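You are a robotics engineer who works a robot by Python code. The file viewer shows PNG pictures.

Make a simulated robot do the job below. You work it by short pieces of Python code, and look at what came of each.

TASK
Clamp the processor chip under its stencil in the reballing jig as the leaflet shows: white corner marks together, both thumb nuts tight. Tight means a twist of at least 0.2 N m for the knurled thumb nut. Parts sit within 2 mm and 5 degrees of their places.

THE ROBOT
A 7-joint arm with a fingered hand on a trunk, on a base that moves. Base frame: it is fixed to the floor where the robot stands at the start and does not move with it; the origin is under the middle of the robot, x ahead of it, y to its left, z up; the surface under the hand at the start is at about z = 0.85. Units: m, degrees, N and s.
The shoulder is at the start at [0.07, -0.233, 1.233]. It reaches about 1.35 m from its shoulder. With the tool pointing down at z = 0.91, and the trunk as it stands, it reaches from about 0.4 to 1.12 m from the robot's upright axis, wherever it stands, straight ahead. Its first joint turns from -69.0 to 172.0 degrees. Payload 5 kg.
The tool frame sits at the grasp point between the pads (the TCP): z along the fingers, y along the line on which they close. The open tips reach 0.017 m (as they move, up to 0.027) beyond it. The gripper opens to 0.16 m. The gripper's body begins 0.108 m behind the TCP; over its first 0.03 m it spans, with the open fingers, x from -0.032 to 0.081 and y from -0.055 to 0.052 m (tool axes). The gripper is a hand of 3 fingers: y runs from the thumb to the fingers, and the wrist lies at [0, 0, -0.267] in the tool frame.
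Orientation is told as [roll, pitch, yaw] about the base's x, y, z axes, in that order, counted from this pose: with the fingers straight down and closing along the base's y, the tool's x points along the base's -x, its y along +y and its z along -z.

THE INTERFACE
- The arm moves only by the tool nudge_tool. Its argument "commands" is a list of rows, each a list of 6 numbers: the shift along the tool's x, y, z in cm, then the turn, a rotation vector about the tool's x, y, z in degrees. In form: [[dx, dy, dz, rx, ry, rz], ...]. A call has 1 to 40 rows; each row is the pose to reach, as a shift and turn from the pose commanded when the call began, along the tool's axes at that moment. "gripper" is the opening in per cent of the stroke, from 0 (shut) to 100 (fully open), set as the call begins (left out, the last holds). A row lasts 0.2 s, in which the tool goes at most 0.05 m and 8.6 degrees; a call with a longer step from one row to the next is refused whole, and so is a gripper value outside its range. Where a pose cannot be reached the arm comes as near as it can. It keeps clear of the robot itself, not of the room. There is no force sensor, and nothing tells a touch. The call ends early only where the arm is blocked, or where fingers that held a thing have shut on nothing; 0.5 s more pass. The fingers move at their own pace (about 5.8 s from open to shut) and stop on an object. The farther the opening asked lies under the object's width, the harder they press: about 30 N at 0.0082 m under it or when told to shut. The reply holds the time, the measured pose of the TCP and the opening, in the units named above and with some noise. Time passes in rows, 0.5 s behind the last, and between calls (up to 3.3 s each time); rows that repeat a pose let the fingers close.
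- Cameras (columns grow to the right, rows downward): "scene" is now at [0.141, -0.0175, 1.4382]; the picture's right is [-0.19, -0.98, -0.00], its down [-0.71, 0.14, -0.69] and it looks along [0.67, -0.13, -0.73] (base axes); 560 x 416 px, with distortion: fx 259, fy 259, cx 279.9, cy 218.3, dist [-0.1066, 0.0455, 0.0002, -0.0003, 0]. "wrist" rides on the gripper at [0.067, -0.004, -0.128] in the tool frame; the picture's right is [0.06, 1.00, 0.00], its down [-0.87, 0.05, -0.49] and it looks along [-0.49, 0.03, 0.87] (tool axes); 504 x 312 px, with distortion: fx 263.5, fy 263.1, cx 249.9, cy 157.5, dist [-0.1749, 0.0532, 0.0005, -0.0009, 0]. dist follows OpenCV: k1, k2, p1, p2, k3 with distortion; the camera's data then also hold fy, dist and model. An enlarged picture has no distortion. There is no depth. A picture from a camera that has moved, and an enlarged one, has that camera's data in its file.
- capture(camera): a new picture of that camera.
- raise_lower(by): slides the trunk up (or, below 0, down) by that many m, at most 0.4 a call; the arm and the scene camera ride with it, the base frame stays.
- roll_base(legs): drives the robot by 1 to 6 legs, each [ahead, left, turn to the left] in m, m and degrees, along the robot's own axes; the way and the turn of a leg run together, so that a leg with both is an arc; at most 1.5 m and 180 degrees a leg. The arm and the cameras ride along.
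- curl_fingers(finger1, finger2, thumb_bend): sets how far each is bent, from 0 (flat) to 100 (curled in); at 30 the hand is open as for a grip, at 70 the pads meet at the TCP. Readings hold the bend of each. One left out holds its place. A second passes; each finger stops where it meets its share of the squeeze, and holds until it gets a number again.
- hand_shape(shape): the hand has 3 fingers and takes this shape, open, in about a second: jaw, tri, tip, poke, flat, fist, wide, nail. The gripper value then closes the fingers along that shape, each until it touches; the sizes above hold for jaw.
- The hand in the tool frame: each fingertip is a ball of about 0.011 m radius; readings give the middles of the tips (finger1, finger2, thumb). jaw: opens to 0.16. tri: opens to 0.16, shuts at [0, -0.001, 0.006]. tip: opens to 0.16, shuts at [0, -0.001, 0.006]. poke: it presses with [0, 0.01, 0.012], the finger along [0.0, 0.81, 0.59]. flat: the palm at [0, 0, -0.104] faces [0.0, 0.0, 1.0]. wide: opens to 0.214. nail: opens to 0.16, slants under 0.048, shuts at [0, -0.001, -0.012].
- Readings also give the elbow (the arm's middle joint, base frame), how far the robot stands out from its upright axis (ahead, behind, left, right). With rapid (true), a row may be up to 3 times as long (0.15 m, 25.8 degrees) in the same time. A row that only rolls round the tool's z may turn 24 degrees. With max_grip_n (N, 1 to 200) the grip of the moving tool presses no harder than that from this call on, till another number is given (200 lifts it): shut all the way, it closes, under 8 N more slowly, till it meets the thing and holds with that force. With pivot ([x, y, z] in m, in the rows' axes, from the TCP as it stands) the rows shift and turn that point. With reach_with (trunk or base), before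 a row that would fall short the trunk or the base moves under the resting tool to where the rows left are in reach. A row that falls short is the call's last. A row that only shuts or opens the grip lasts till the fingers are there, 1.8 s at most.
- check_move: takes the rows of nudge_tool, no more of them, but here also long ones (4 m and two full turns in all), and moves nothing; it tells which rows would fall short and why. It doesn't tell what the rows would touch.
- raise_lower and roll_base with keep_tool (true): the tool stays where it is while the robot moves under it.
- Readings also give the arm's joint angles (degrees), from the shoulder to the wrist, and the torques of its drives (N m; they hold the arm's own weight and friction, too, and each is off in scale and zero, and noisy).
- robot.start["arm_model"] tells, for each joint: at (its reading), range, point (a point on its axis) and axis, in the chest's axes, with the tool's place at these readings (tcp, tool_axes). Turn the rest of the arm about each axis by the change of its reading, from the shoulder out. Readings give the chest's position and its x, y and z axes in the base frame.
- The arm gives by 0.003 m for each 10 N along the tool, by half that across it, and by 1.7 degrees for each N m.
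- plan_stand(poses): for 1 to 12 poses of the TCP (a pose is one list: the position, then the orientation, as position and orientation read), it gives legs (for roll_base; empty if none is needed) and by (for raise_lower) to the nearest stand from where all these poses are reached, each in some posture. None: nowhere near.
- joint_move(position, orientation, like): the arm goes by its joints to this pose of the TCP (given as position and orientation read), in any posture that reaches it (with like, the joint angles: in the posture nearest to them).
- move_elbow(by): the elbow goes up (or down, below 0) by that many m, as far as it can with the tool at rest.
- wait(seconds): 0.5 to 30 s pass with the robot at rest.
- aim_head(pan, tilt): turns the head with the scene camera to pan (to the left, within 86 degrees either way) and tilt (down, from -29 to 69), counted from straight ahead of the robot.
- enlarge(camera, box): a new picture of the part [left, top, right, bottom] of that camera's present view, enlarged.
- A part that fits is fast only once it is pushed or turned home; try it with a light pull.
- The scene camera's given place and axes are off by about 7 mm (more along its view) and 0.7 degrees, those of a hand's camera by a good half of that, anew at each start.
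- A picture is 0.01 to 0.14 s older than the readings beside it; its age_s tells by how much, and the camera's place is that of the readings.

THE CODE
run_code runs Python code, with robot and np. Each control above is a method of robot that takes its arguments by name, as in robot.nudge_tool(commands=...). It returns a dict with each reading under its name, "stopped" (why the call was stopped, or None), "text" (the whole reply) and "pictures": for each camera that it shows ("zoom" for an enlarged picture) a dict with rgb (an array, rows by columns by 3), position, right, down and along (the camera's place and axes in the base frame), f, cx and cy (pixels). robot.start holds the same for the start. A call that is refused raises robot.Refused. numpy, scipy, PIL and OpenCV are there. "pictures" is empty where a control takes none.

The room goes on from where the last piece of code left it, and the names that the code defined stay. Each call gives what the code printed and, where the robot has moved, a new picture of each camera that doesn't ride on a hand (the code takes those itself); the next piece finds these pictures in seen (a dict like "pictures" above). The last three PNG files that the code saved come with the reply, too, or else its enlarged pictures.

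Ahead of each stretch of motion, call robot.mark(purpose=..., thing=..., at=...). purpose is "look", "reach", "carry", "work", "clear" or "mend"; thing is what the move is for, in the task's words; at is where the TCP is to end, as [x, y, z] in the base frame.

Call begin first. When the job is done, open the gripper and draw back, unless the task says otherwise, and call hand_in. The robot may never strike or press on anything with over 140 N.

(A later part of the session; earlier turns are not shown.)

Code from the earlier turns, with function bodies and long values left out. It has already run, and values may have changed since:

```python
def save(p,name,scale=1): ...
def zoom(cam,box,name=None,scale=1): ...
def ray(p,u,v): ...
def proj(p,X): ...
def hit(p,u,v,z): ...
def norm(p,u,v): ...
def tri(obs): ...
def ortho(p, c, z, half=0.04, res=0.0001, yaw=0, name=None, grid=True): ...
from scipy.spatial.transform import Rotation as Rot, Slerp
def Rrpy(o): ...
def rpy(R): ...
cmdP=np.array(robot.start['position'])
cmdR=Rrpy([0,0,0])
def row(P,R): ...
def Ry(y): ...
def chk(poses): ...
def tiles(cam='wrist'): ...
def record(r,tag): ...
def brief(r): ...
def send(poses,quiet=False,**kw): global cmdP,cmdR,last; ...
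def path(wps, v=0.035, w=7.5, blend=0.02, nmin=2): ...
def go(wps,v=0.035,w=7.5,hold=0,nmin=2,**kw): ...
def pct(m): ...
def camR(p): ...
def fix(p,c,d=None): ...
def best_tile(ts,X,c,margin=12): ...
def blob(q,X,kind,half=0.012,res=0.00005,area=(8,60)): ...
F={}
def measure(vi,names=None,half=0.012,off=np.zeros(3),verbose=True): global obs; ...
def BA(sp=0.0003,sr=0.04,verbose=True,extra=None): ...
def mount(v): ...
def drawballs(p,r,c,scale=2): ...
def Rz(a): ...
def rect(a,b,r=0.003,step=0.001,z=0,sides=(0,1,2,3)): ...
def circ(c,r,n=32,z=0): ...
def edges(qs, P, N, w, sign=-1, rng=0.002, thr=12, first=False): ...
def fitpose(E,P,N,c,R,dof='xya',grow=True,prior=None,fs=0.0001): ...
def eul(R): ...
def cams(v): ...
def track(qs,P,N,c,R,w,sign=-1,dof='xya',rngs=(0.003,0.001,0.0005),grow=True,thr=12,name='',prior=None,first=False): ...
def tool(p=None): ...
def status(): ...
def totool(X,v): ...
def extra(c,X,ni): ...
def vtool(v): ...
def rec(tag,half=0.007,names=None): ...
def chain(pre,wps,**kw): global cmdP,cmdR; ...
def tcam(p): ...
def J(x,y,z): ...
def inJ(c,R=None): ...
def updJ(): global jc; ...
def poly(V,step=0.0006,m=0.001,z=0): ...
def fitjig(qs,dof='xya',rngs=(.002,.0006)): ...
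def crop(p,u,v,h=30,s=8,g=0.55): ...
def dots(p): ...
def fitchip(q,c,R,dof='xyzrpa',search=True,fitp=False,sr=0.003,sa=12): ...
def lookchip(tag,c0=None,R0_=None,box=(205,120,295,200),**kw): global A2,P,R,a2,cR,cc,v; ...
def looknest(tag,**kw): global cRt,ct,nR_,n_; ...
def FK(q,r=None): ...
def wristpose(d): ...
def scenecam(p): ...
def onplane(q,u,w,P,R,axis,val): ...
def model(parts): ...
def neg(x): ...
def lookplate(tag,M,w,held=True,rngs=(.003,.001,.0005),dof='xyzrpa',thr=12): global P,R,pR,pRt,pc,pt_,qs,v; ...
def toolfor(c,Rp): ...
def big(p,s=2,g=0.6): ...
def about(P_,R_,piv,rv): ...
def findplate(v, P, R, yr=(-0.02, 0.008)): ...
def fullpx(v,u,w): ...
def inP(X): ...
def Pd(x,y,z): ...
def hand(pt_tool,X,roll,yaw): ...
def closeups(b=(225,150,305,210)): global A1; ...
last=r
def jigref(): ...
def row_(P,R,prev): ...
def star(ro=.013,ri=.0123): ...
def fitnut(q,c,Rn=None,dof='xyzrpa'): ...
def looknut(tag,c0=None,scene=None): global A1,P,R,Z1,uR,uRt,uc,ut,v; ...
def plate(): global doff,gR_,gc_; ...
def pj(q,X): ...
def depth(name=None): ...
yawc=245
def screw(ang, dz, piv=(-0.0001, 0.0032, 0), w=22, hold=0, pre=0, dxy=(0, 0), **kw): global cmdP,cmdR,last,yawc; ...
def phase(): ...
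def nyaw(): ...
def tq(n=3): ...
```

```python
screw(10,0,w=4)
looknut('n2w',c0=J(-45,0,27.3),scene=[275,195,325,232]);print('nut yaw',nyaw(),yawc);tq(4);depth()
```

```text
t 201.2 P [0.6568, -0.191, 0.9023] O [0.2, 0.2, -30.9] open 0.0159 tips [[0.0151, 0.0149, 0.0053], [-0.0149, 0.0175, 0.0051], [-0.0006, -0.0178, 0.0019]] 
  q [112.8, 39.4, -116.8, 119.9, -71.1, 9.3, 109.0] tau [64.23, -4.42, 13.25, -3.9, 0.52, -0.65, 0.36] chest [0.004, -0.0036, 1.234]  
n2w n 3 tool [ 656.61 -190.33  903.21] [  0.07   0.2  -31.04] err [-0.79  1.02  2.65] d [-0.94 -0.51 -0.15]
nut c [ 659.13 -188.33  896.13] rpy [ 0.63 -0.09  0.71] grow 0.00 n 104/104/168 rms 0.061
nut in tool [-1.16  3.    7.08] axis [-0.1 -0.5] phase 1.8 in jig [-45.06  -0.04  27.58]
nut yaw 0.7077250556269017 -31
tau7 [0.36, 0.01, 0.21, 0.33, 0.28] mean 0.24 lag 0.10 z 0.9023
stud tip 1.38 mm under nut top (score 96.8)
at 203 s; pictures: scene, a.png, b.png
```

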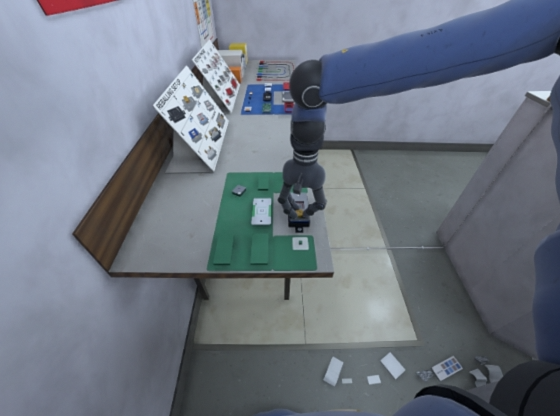

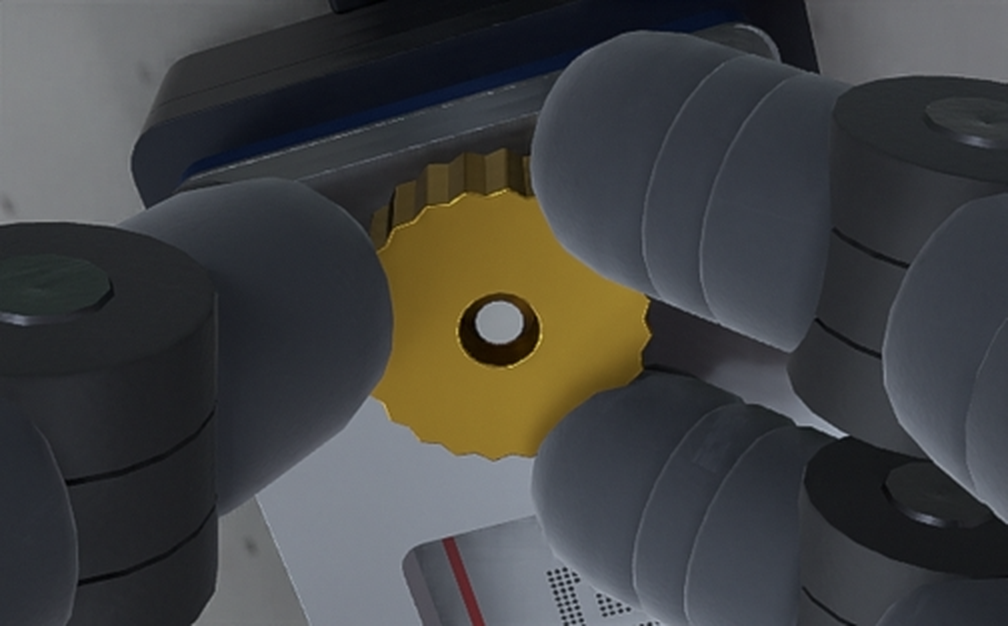

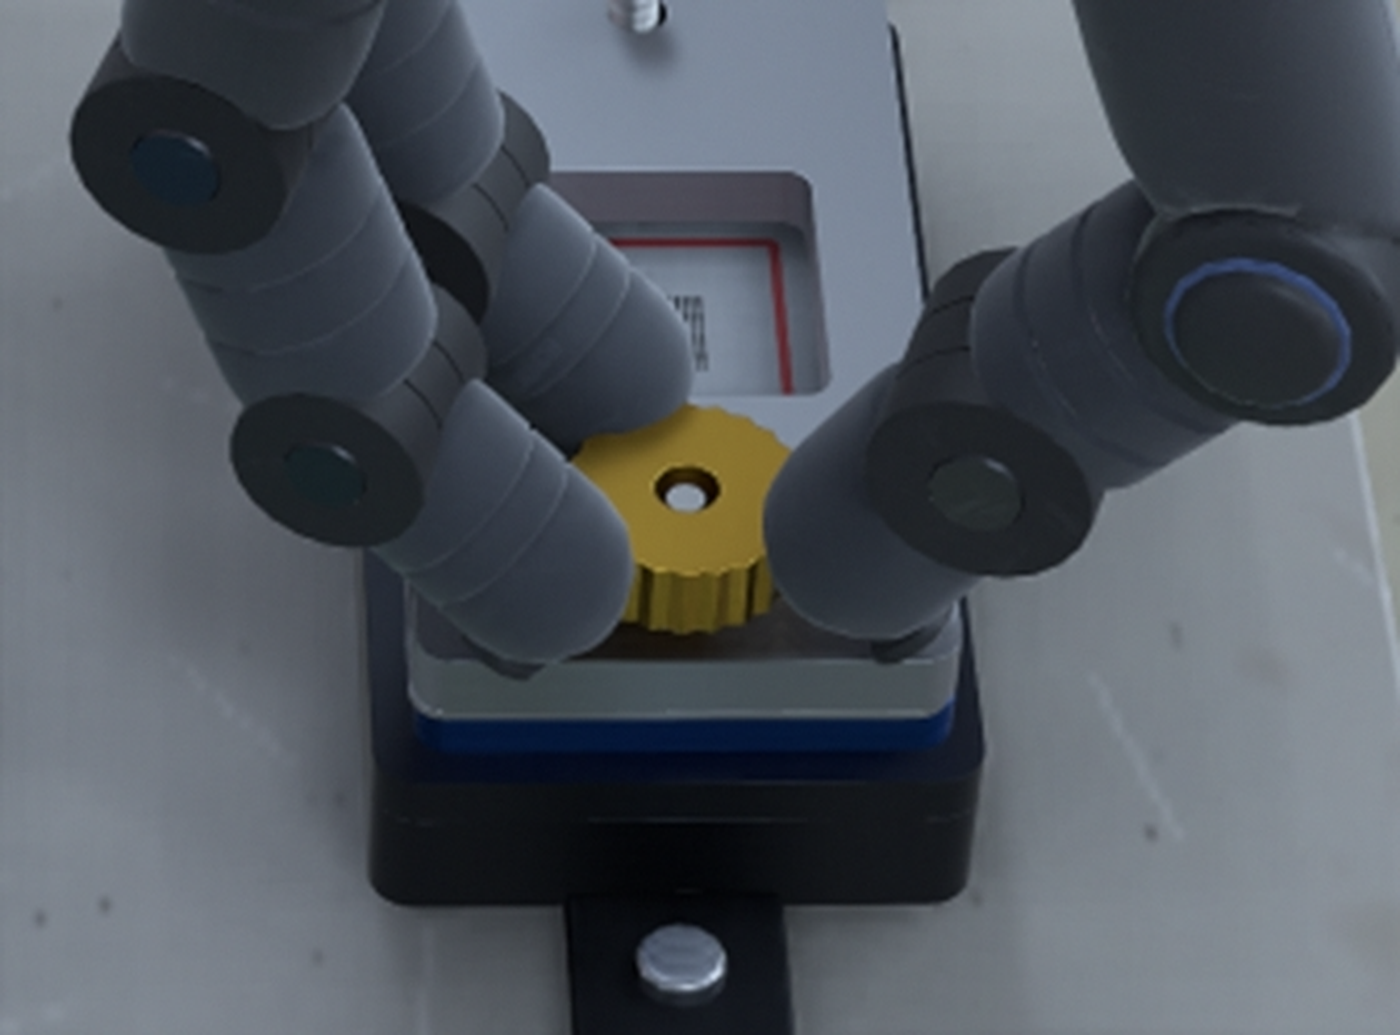

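```python
screw(22,-1.2,w=6)
looknut('n2x',c0=J(-45,0,27.3),scene=[275,195,325,232]);print('nut yaw',nyaw(),yawc);tq(7);depth()
```

```text
t 204.9 P [0.6572, -0.1899, 0.9096] O [0.0, -0.3, -52.9] open 0.0123 tips [[0.015, 0.0133, 0.0056], [-0.0147, 0.014, 0.0037], [0.0002, -0.0103, 0.0009]] 
  q [112.1, 39.6, -115.0, 120.0, -72.7, 9.0, 130.9] tau [50.55, -3.85, 7.72, -0.27, -0.53, 0.12, 0.36] chest [0.004, -0.0033, 1.235]  
n2x n 3 tool [ 657.52 -189.19  908.18] [  0.02  -0.11 -52.84] err [1.01 1.3  6.42] d [-0.9  -0.51  0.74]
nut c [ 659.2  -187.98  896.46] rpy [ 0.19  0.44 -3.7 ] grow 0.00 n 56/56/168 rms 0.059
nut in tool [-0.02  2.07 11.72] axis [-0.5  0.2] phase 4.1 in jig [-45.06   0.32  27.91]
nut yaw 11.302818505011672 -53
tau7 [0.36, 0.09, 0.27, 0.0, -0.03, 0.28, 0.17, 0.01] mean 0.14 lag 0.01 z 0.9098
stud tip 1.32 mm under nut top (score 51.2)
at 208 s; pictures: scene, a.png, b.png
```

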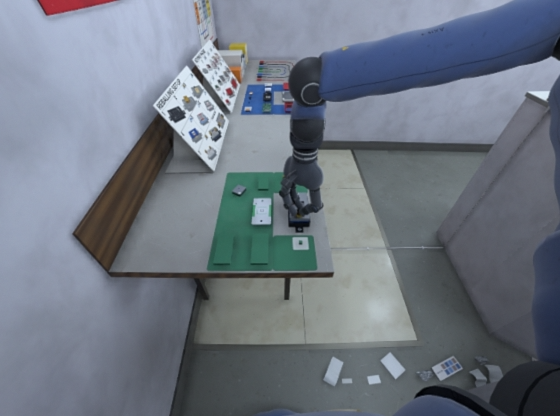

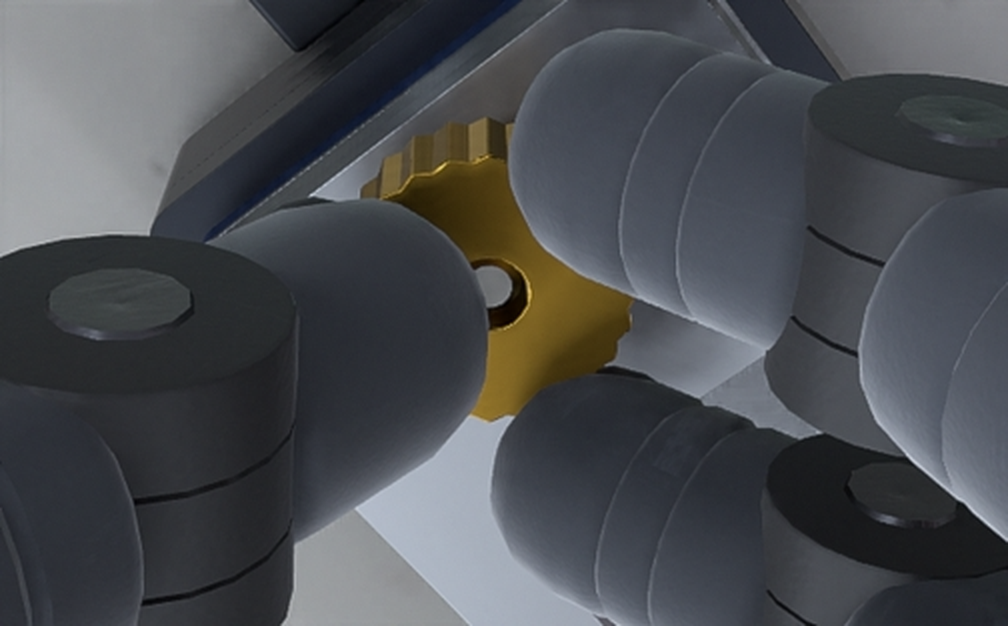

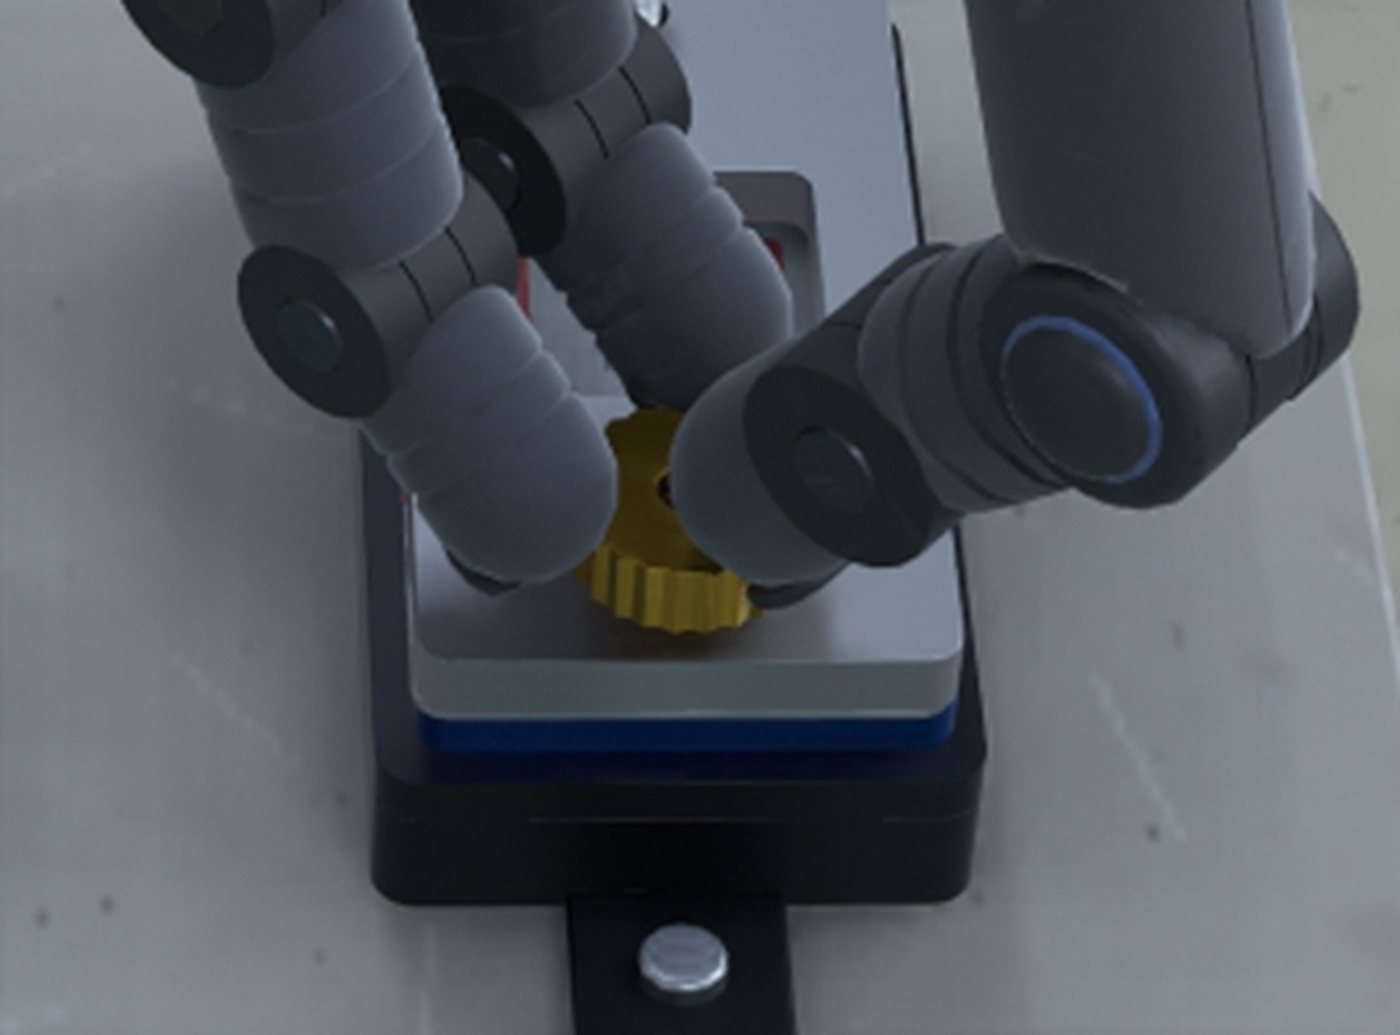

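```python
def Rx_(a): return Rot.from_euler('x',a,degrees=True).as_matrix()
PV=np.array([-0.0001,0.0032,0.007])
def npose(c,yaw,al,z):
    Rr=Ry(yaw)@Rx_(-al);return np.array([c[0],c[1],z])-Rr@PV,Rr
N2=np.array([0.6595,-0.1883])
Pq,Rq=npose(N2,-64,6,0.8939)
print('thumb',Pq+Rq@[0,-0.018,0.0059],'finger',Pq+Rq@[0.015,0.017,0.007])
print(robot.check_move(commands=[[float(x) for x in row(*npose(N2,y,6,0.8939))] for y in (-64,-80,-88,-92,-96)])['text'])
robot.mark(purpose='mend',thing='thumb nut',at=[float(x) for x in Pq])
ps=[(cmdP+np.array([0,0,0.002]),cmdR),(cmdP+np.array([0,0,0.004]),cmdR),(cmdP+np.array([0,0,0.005]),cmdR),npose(N2,-55,1,0.8995),npose(N2,-59,3.5,0.8975),npose(N2,-63,5.5,0.8953),(Pq,Rq),(Pq,Rq)]
send(ps,gripper=pct(0.026));yawc=-64
looknut('n2y',c0=J(-45,0,27.3),scene=[275,195,325,232]);print('nut yaw',nyaw(),yawc);st=plate();tq(3)
```

```text
thumb [ 0.6404 -0.1975  0.8928] finger [ 0.6652 -0.1687  0.8953]
every row is in reach
fingertips at the last pose, as now bent (base frame): [[0.67, -0.174, 0.898], [0.668, -0.204, 0.898], [0.645, -0.186, 0.899]]
t 210.1 P [0.6557, -0.1906, 0.9008] O [6.1, 0.1, -64.1] open 0.026 tips [[0.015, 0.0247, 0.0059], [-0.0149, 0.0232, 0.0061], [-0.0001, -0.025, 0.0059]] 
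  q [111.3, 42.9, -114.3, 123.9, -70.0, 2.4, 143.2] tau [63.07, -3.7, 13.42, -1.51, 0.39, 0.16, -0.06] chest [0.0056, -0.0049, 1.2327]  
n2y n 2 tool [ 656.24 -190.07  901.01] [  6.15   0.11 -64.12] err [ 0.3  -0.14  0.49] d [-0.12 -0.64 -0.57]
nut c [ 659.38 -188.26  896.39] rpy [ 0.02  0.2  -3.57] grow 0.00 n 168/168/168 rms 0.036
nut in tool [0.25 3.1  4.98] axis [-0.   6.3] phase 0.6 in jig [-44.83   0.08  27.84]
nut yaw 11.433124241301375 -64
row 0.00 n 56/60/142 rms 0.082 plate [ 0.02 -0.49 14.9 ] [ 0.    0.   -0.12] | nut top rel stud [ 0.41  0.28 27.84] bottom [ 0.36  0.28 14.84]
tau7 [-0.06, 0.08, 0.06, -0.08] mean 0.00 lag -0.05 z 0.901
at 212 s; pictures: scene, a.png, b.png
```

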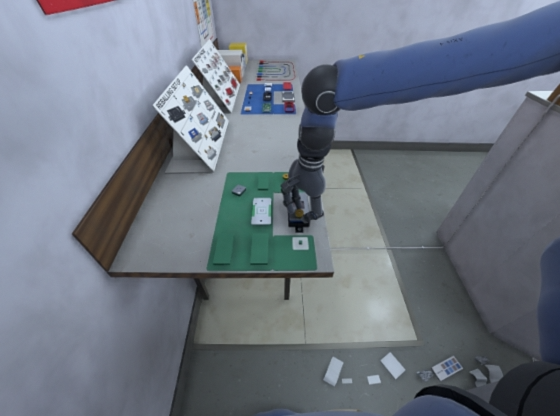

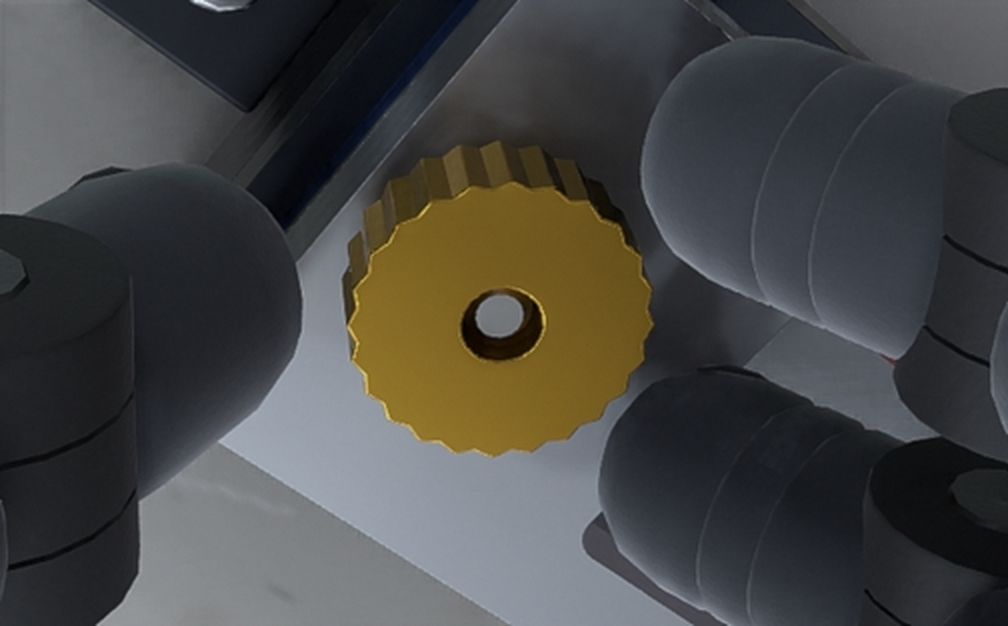

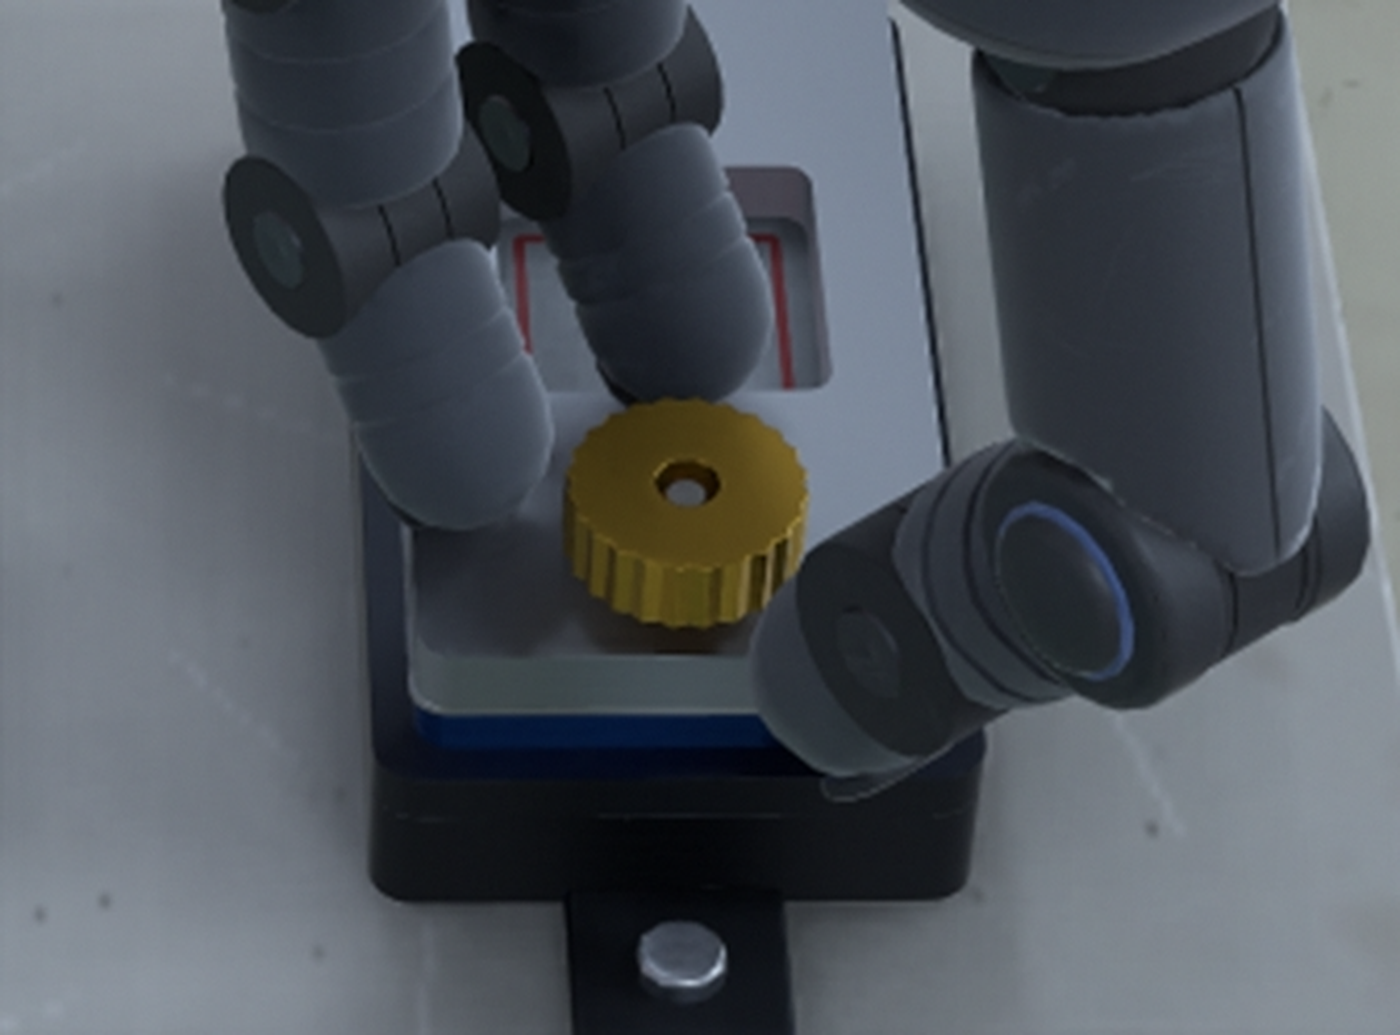

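```python
def tturn(c,ang,al,z,pre=0,w=4,**kw):
    global yawc
    n=max(2,int(np.ceil(abs(ang)/w))+1)
    ps=[(cmdP,cmdR)]*pre+[npose(c,yawc-ang*t,al,z) for t in (1-np.cos(np.linspace(0.35,np.pi,n+1)[1:]))/2]
    send(ps,**kw);yawc-=ang
robot.mark(purpose='work',thing='thumb nut',at=[float(x) for x in npose(N2,-90,6,0.8939)[0]])
tturn(N2,14,6,0.8939,pre=3,gripper=0,max_grip_n=30)
looknut('n2z',c0=J(-45,0,27.3),scene=[275,195,325,232]);print('nut yaw',nyaw(),yawc);tq(6)
```

```text
t 214.1 P [0.6544, -0.1894, 0.9013] O [6.1, 0.0, -77.5] open 0.0153 tips [[0.0156, 0.0167, 0.0046], [-0.0147, 0.0163, 0.0054], [0.0001, -0.0175, 0.0041]] 
  q [111.0, 41.9, -113.9, 124.1, -71.5, 1.7, 157.8] tau [67.83, -6.97, 15.37, -5.07, 1.45, -0.6, 0.24] chest [0.0055, -0.0052, 1.2328]  
n2z n 2 tool [ 655.06 -189.3   900.72] [  5.99  -0.05 -77.63] err [-0.59 -0.28  0.19] d [-0.37  0.18 -0.11]
nut c [ 659.57 -188.46  896.12] rpy [-0.01 -0.22 -4.32] grow 0.00 n 107/107/168 rms 0.059
nut in tool [-0.14  4.09  5.05] axis [0.  5.8] phase 13.3 in jig [-44.61  -0.08  27.57]
nut yaw 10.678224275869802 -78
tau7 [0.24, 0.3, 0.26, 0.43, 0.24, 0.32, 0.19] mean 0.28 lag 0.33 z 0.9013
at 217 s; pictures: scene, a.png, b.png
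```

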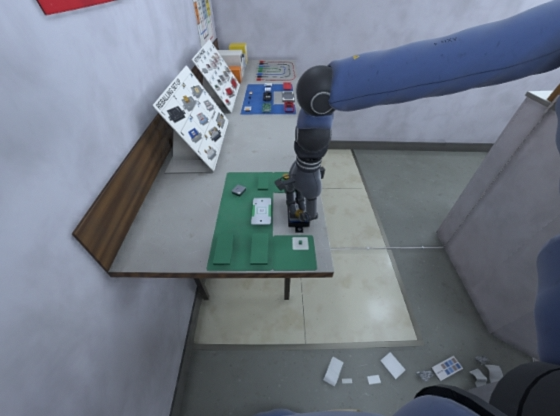

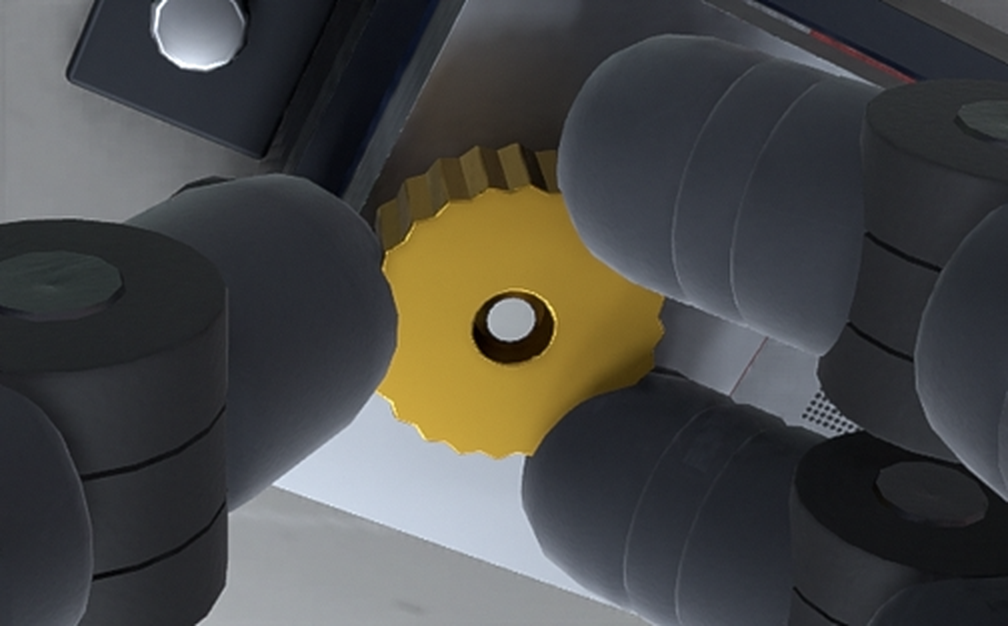

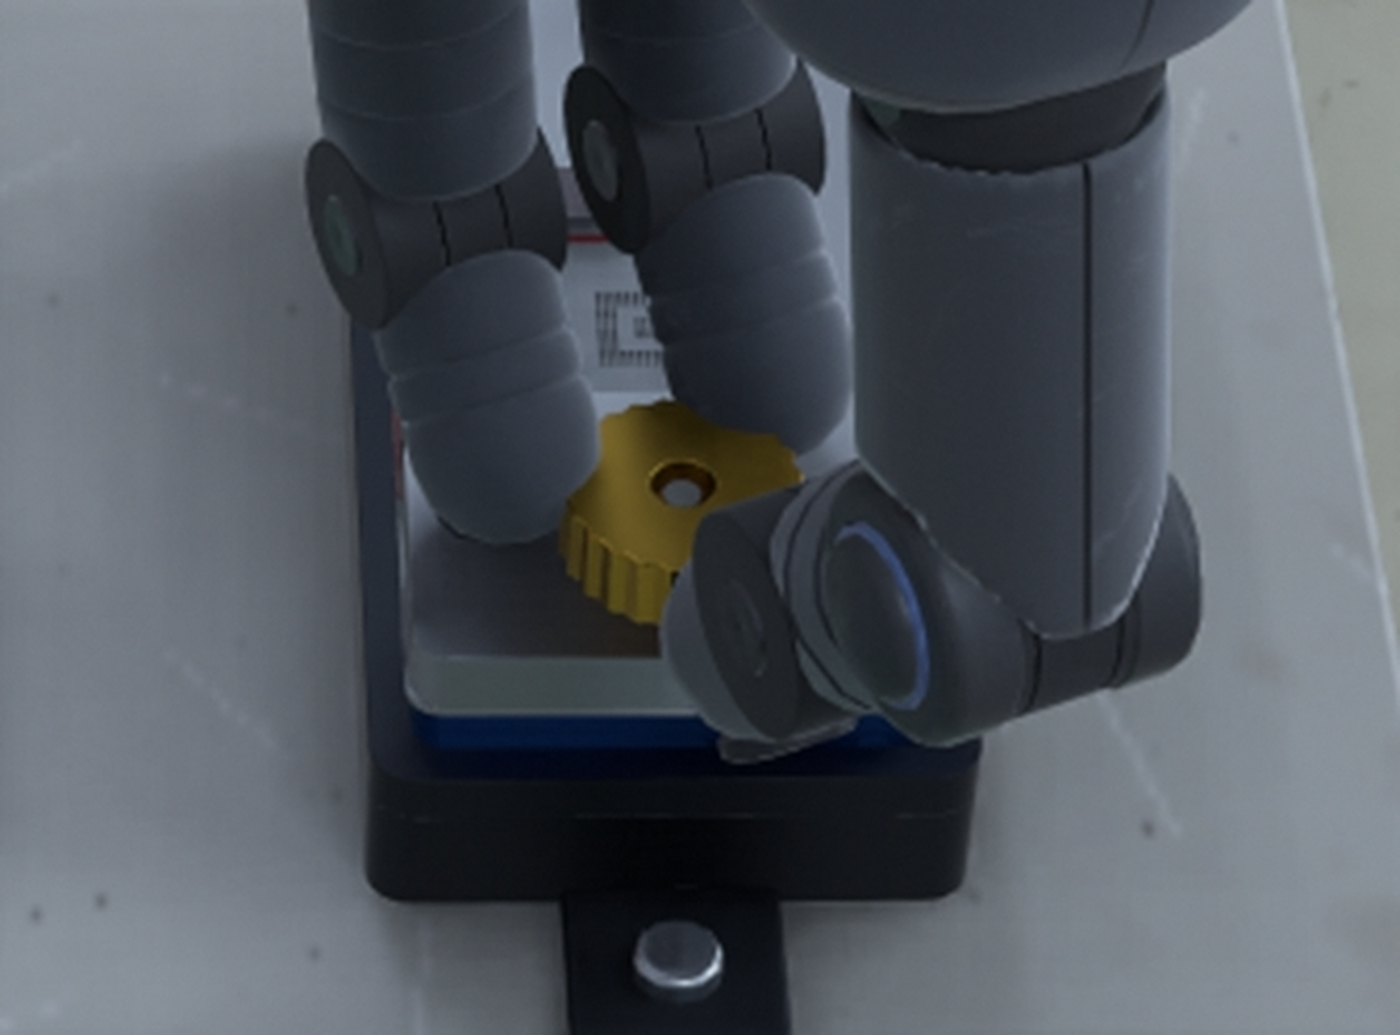

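```python
tturn(N2,9,6,0.8937)
looknut('n2aa',c0=J(-45,0,27.3),scene=[275,195,325,232]);print('nut yaw',nyaw(),yawc);tq(6)
```

```text
t 218.8 P [0.6551, -0.1871, 0.901] O [5.8, 0.0, -86.8] open 0.0142 tips [[0.0152, 0.0141, 0.0051], [-0.0151, 0.0185, 0.0055], [0.0001, -0.0175, 0.0041]] 
  q [110.5, 41.2, -113.2, 123.9, -72.7, 1.6, 167.5] tau [66.16, -2.16, 12.94, -4.56, -0.74, -1.27, 0.31] chest [0.0053, -0.0044, 1.2328]  
n2aa n 2 tool [ 655.1 -187.2  901.1] [  5.81   0.02 -86.8 ] err [-0.48  1.2   0.78] d [ 0.42 -0.83  1.01]
nut c [ 659.45 -188.7   895.79] rpy [ 0.11 -0.15 -4.54] grow 0.00 n 101/101/168 rms 0.052
nut in tool [-1.74  3.69  5.72] axis [-0.1  5.6] phase 7.3 in jig [-44.68  -0.35  27.24]
nut yaw 10.455980673825877 -87
tau7 [0.31, 0.31, 0.33, 0.06, 0.28, 0.06, 0.38] mean 0.25 lag 0.20 z 0.901
at 222 s; pictures: scene, a.png, b.png
```

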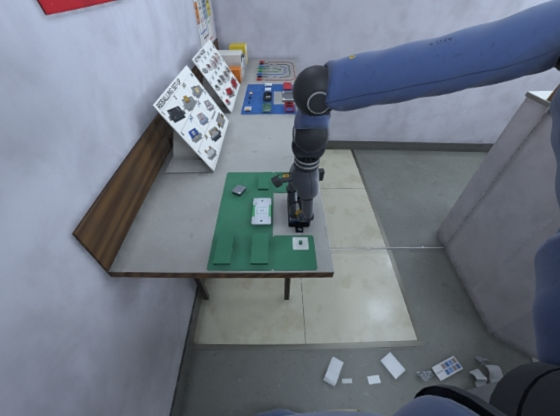

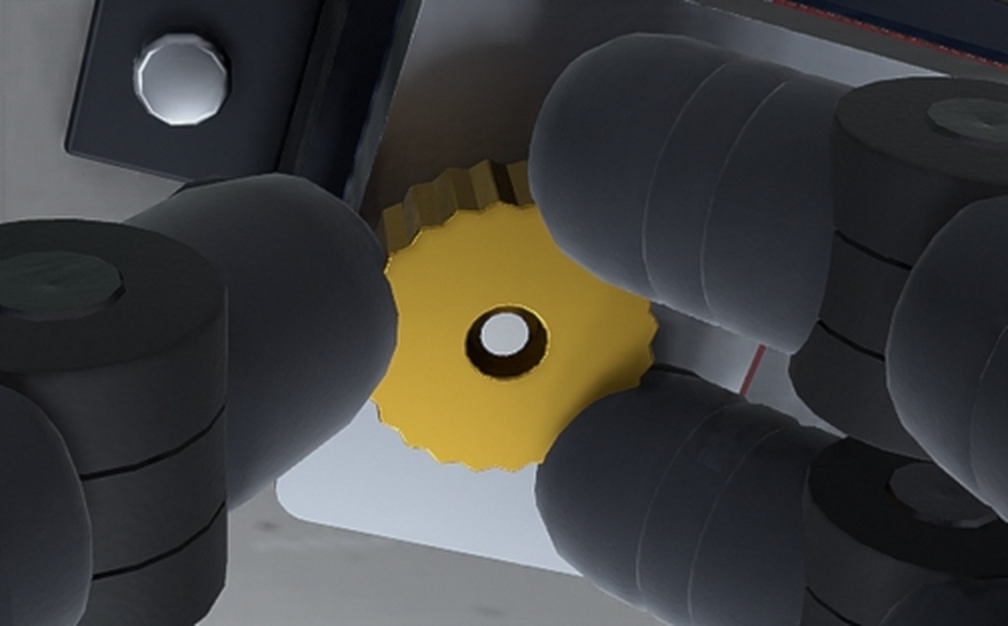

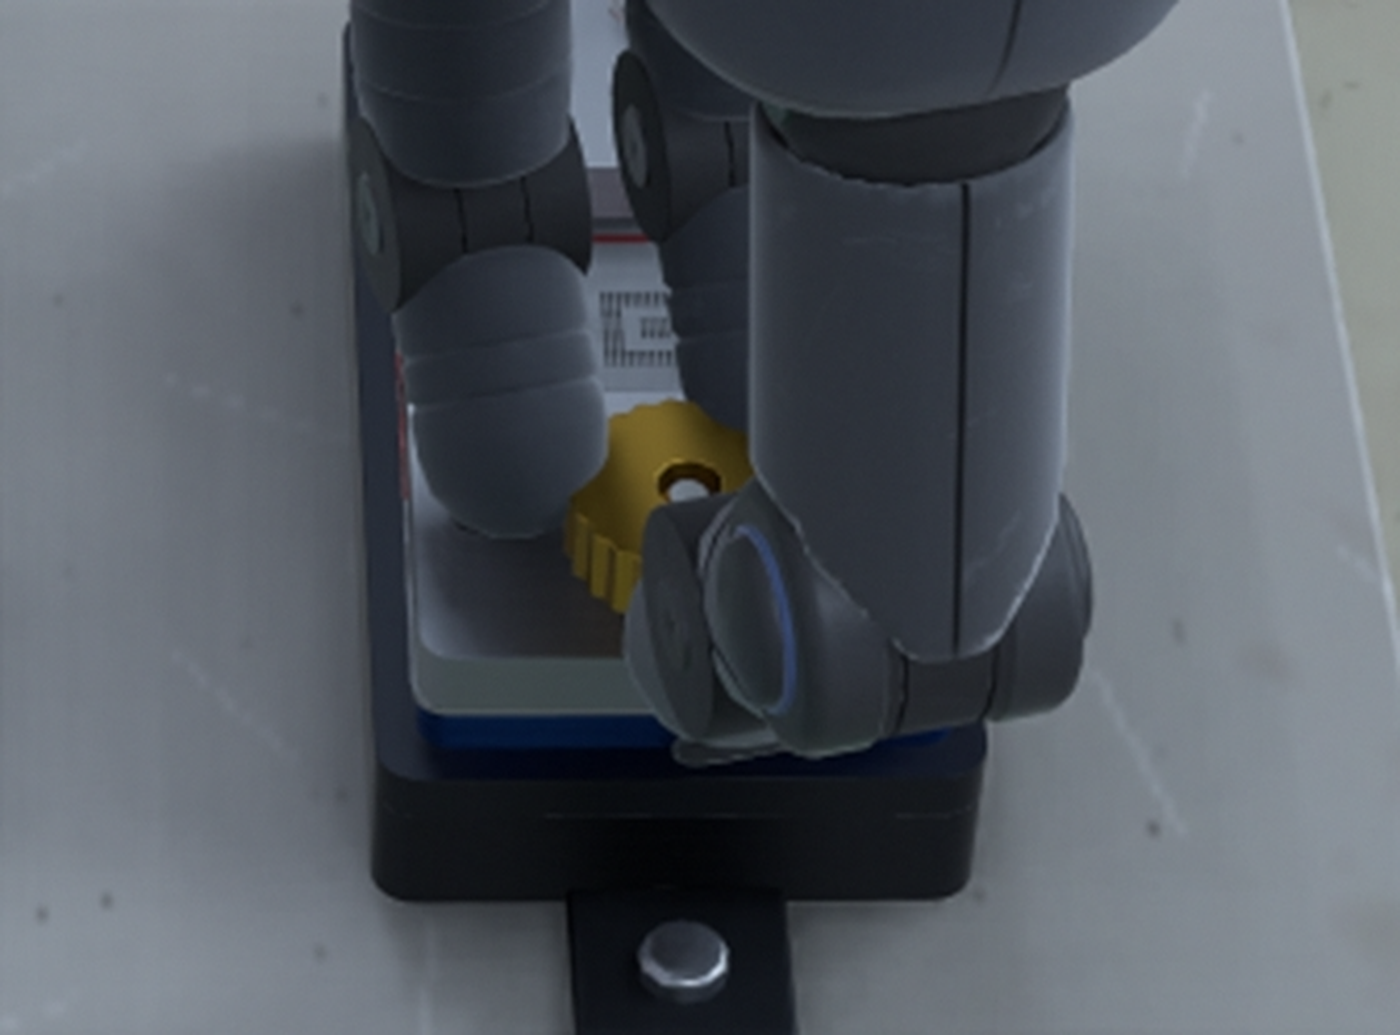

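```python
tturn(N2,5,6,0.8937,w=3)
looknut('n2ab',c0=J(-45,0,27.3));print('nut yaw',nyaw(),yawc);tq(8)
```

```text
t 222.7 P [0.655, -0.1866, 0.9015] O [5.7, 0.2, -91.8] open 0.0145 tips [[0.0153, 0.014, 0.0045], [-0.0151, 0.0185, 0.0055], [0.0001, -0.0175, 0.0041]] 
  q [110.7, 40.8, -113.6, 123.8, -72.6, 1.7, 172.7] tau [66.14, -2.82, 12.23, -3.46, -0.73, -0.97, 0.27] chest [0.0045, -0.0046, 1.2338]  
n2ab n 1 tool [ 655.71 -186.23  900.54] [  5.79   0.28 -91.78] err [0.12 1.83 0.21] d [ 0.16  1.03 -0.25]
nut c [ 659.94 -188.56  894.93] rpy [ 0.06 -0.08 -5.42] grow 0.00 n 105/105/168 rms 0.068
nut in tool [-2.22  3.72  6.01] axis [0.2 5.7] phase 11.4 in jig [-44.23  -0.12  26.38]
nut yaw 9.580967597132403 -92
tau7 [0.27, 0.24, 0.38, 0.48, 0.42, 0.3, 0.39, 0.29, 0.2] mean 0.33 lag 0.20 z 0.9015
at 227 s; pictures: scene, a.png
```

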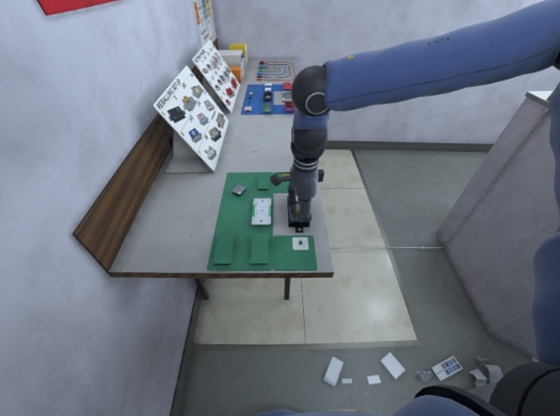

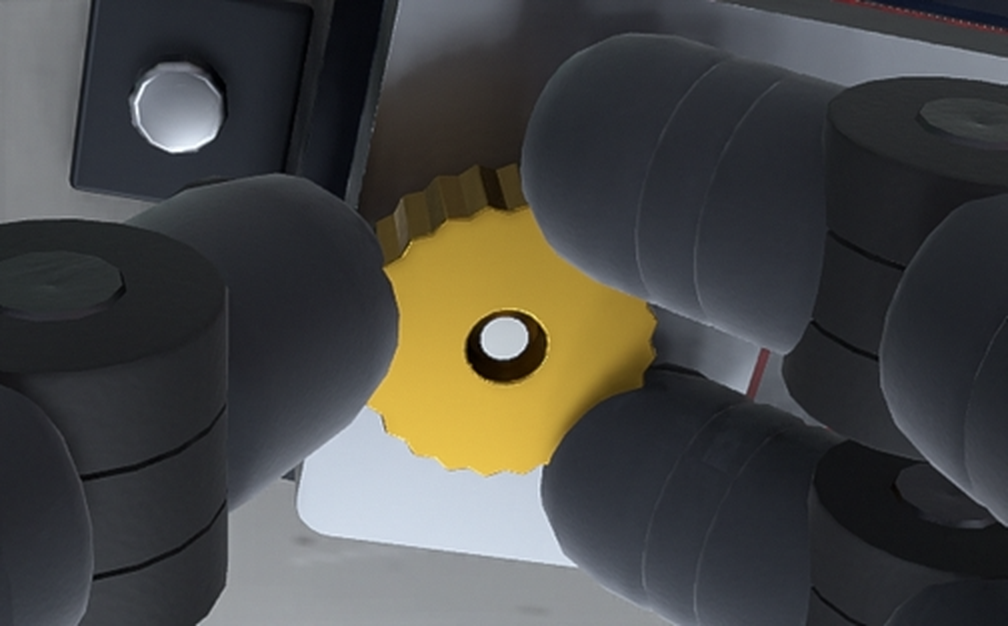

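```python
def fly(wps,v=0.03,w=22,hold=0,pre=0,**kw):
    # level hand; wps (P, unwrapped yaw)
    global cmdP,cmdR,last,yawc
    Ps=np.array([cmdP]+[p for p,_ in wps],float);Y=np.array([yawc]+[y for _,y in wps],float)
    c=np.maximum(np.maximum(np.linalg.norm(np.diff(Ps,axis=0),axis=1)/v,abs(np.diff(Y))/w),1e-6);T=np.r_[0,np.cumsum(c)];tot=T[-1]
    n=max(2,int(np.ceil(tot+min(2,tot))));vel=np.minimum(np.minimum(np.arange(n)+0.7,n-np.arange(n)-0.3)/2.4,1);s=np.cumsum(vel)/vel.sum()*tot
    rows=[[0.]*6]*pre+[[float(x) for x in cmdR.T@(np.array([np.interp(t,T,Ps[:,j]) for j in range(3)])-cmdP)*100]+[0,0,float(yawc-np.interp(t,T,Y))] for t in s]
    rows+=[rows[-1]]*hold
    r=last=robot.nudge_tool(commands=rows,**kw)
    if r['stopped']: print(r['text']);cmdP=np.array(r['position']);cmdR=Rrpy(r['orientation'])
    else: cmdP=Ps[-1];cmdR=cmdR@Rz(yawc-Y[-1]);yawc=Y[-1];brief(r)
Pu=np.array([0.662,-0.1885,0.927])
robot.mark(purpose='clear',thing='thumb nut',at=[float(x) for x in Pu])
send([(cmdP,cmdR)]*3+[npose(N2,-91,5,0.897),npose(N2,-88,3,0.905),npose(N2,-83,1,0.913),(Pu,Ry(-76))],gripper=pct(0.034));yawc=-76
N1=np.array(F['nut1'][:3]) if not isinstance(F['nut1'],dict) else None
print(F['nut1'] if N1 is not None else {k:F['nut1'][k] for k in F['nut1'] if np.size(F['nut1'][k])<10})
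A1=zoom('scene',[255,160,345,235],'b.png',2.5)
```

```text
t 229.4 P [0.6621, -0.1889, 0.9283] O [-0.2, 0.1, -76.3] open 0.0356 tips [[0.0149, 0.0283, 0.0062], [-0.0149, 0.028, 0.0059], [0.0005, -0.0287, 0.0048]] 
  q [115.8, 38.7, -117.5, 119.5, -71.2, 12.1, 154.3] tau [67.37, -4.02, 12.15, -3.7, 0.23, 0.14, -0.2] chest [0.0048, -0.0047, 1.2338]  
[ 0.8796 -0.1958  0.8636]
at 229 s; pictures: scene, b.png
```

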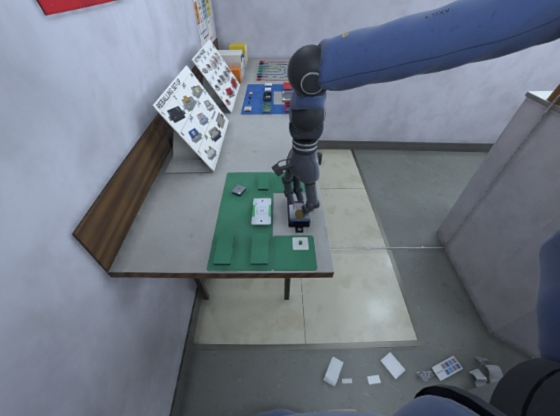

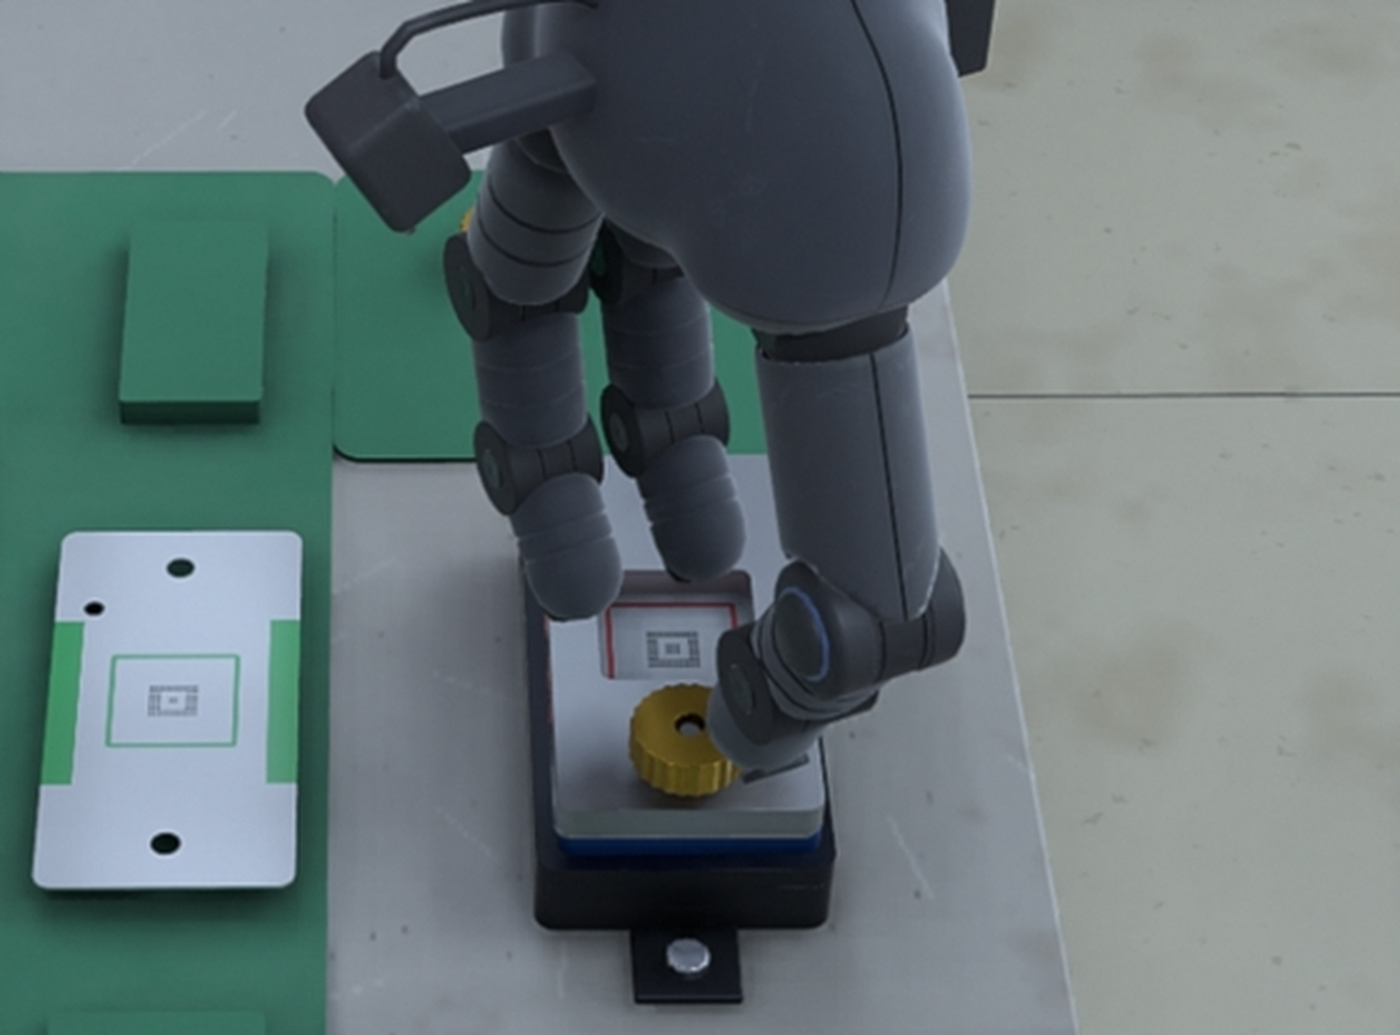

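```python
yw=185;Ph=N1-Ry(yw)@np.array([0,0.0027,0.024])
robot.mark(purpose='reach',thing='thumb nut',at=[float(x) for x in Ph-np.array([0,0,0.017])])
fly([(np.array([0.72,-0.19,0.932]),0),(np.array([0.82,-0.194,0.926]),105),(Ph+np.array([-0.012,0,0.016]),165),(Ph,yw)],v=0.025,hold=1)
looknut('n1hov',c0=N1,scene=[265,155,325,200])
```

```text
Traceback (most recent call last):
  File "code114", line 3, in <module>
    fly([(np.array([0.72,-0.19,0.932]),0),(np.array([0.82,-0.194,0.926]),105),(Ph+np.array([-0.012,0,0.016]),165),(Ph,yw)],v=0.025,hold=1)
    ~~~^^^^^^^^^^^^^^^^^^^^^^^^^^^^^^^^^^^^^^^^^^^^^^^^^^^^^^^^^^^^^^^^^^^^^^^^^^^^^^^^^^^^^^^^^^^^^^^^^^^^^^^^^^^^^^^^^^^^^^^^^^^^^^^^^^^
  File "code113", line 9, in fly
    r=last=robot.nudge_tool(commands=rows,**kw)
           ~~~~~~~~~~~~~~~~^^^^^^^^^^^^^^^^^^^^
Refused: row 2 steps farther than a row can; nothing moved
at 229 s; pictures: scene
```

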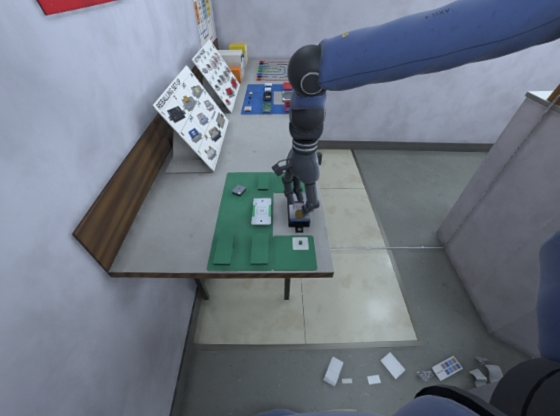

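```python
fly([(np.array([0.72,-0.19,0.932]),0),(np.array([0.82,-0.194,0.926]),105),(Ph+np.array([-0.012,0,0.016]),165),(Ph,yw)],v=0.025,w=8.3,hold=1)
looknut('n1hov',c0=N1,scene=[265,155,325,200])
```

```text
t 236.6 P [0.88, -0.1931, 0.8894] O [-0.2, -0.1, -175.2] open 0.0356 tips [[0.0149, 0.0283, 0.0062], [-0.0149, 0.028, 0.0059], [0.0005, -0.0287, 0.0048]] 
  q [112.3, 25.4, -127.4, 86.3, -63.7, 21.5, -125.4] tau [81.05, -0.92, 13.65, -4.62, 0.1, 0.09, -0.08] chest [0.0069, -0.0033, 1.2329]  
n1hov n 2 tool [ 880.04 -194.03  889.27] [  -0.16   -0.02 -175.17] err [ 0.7  -0.88  1.66] d [0.58 0.38 0.12]
nut c [ 879.33 -195.91  863.54] rpy [ 0.1   0.47 -2.81] grow 0.00 n 168/168/168 rms 0.037
nut in tool [-0.85  1.88 25.73] axis [0.4 0. ] phase 7.4 in jig [172.85  32.53  -5.01]
at 237 s; pictures: scene, a.png, b.png
```

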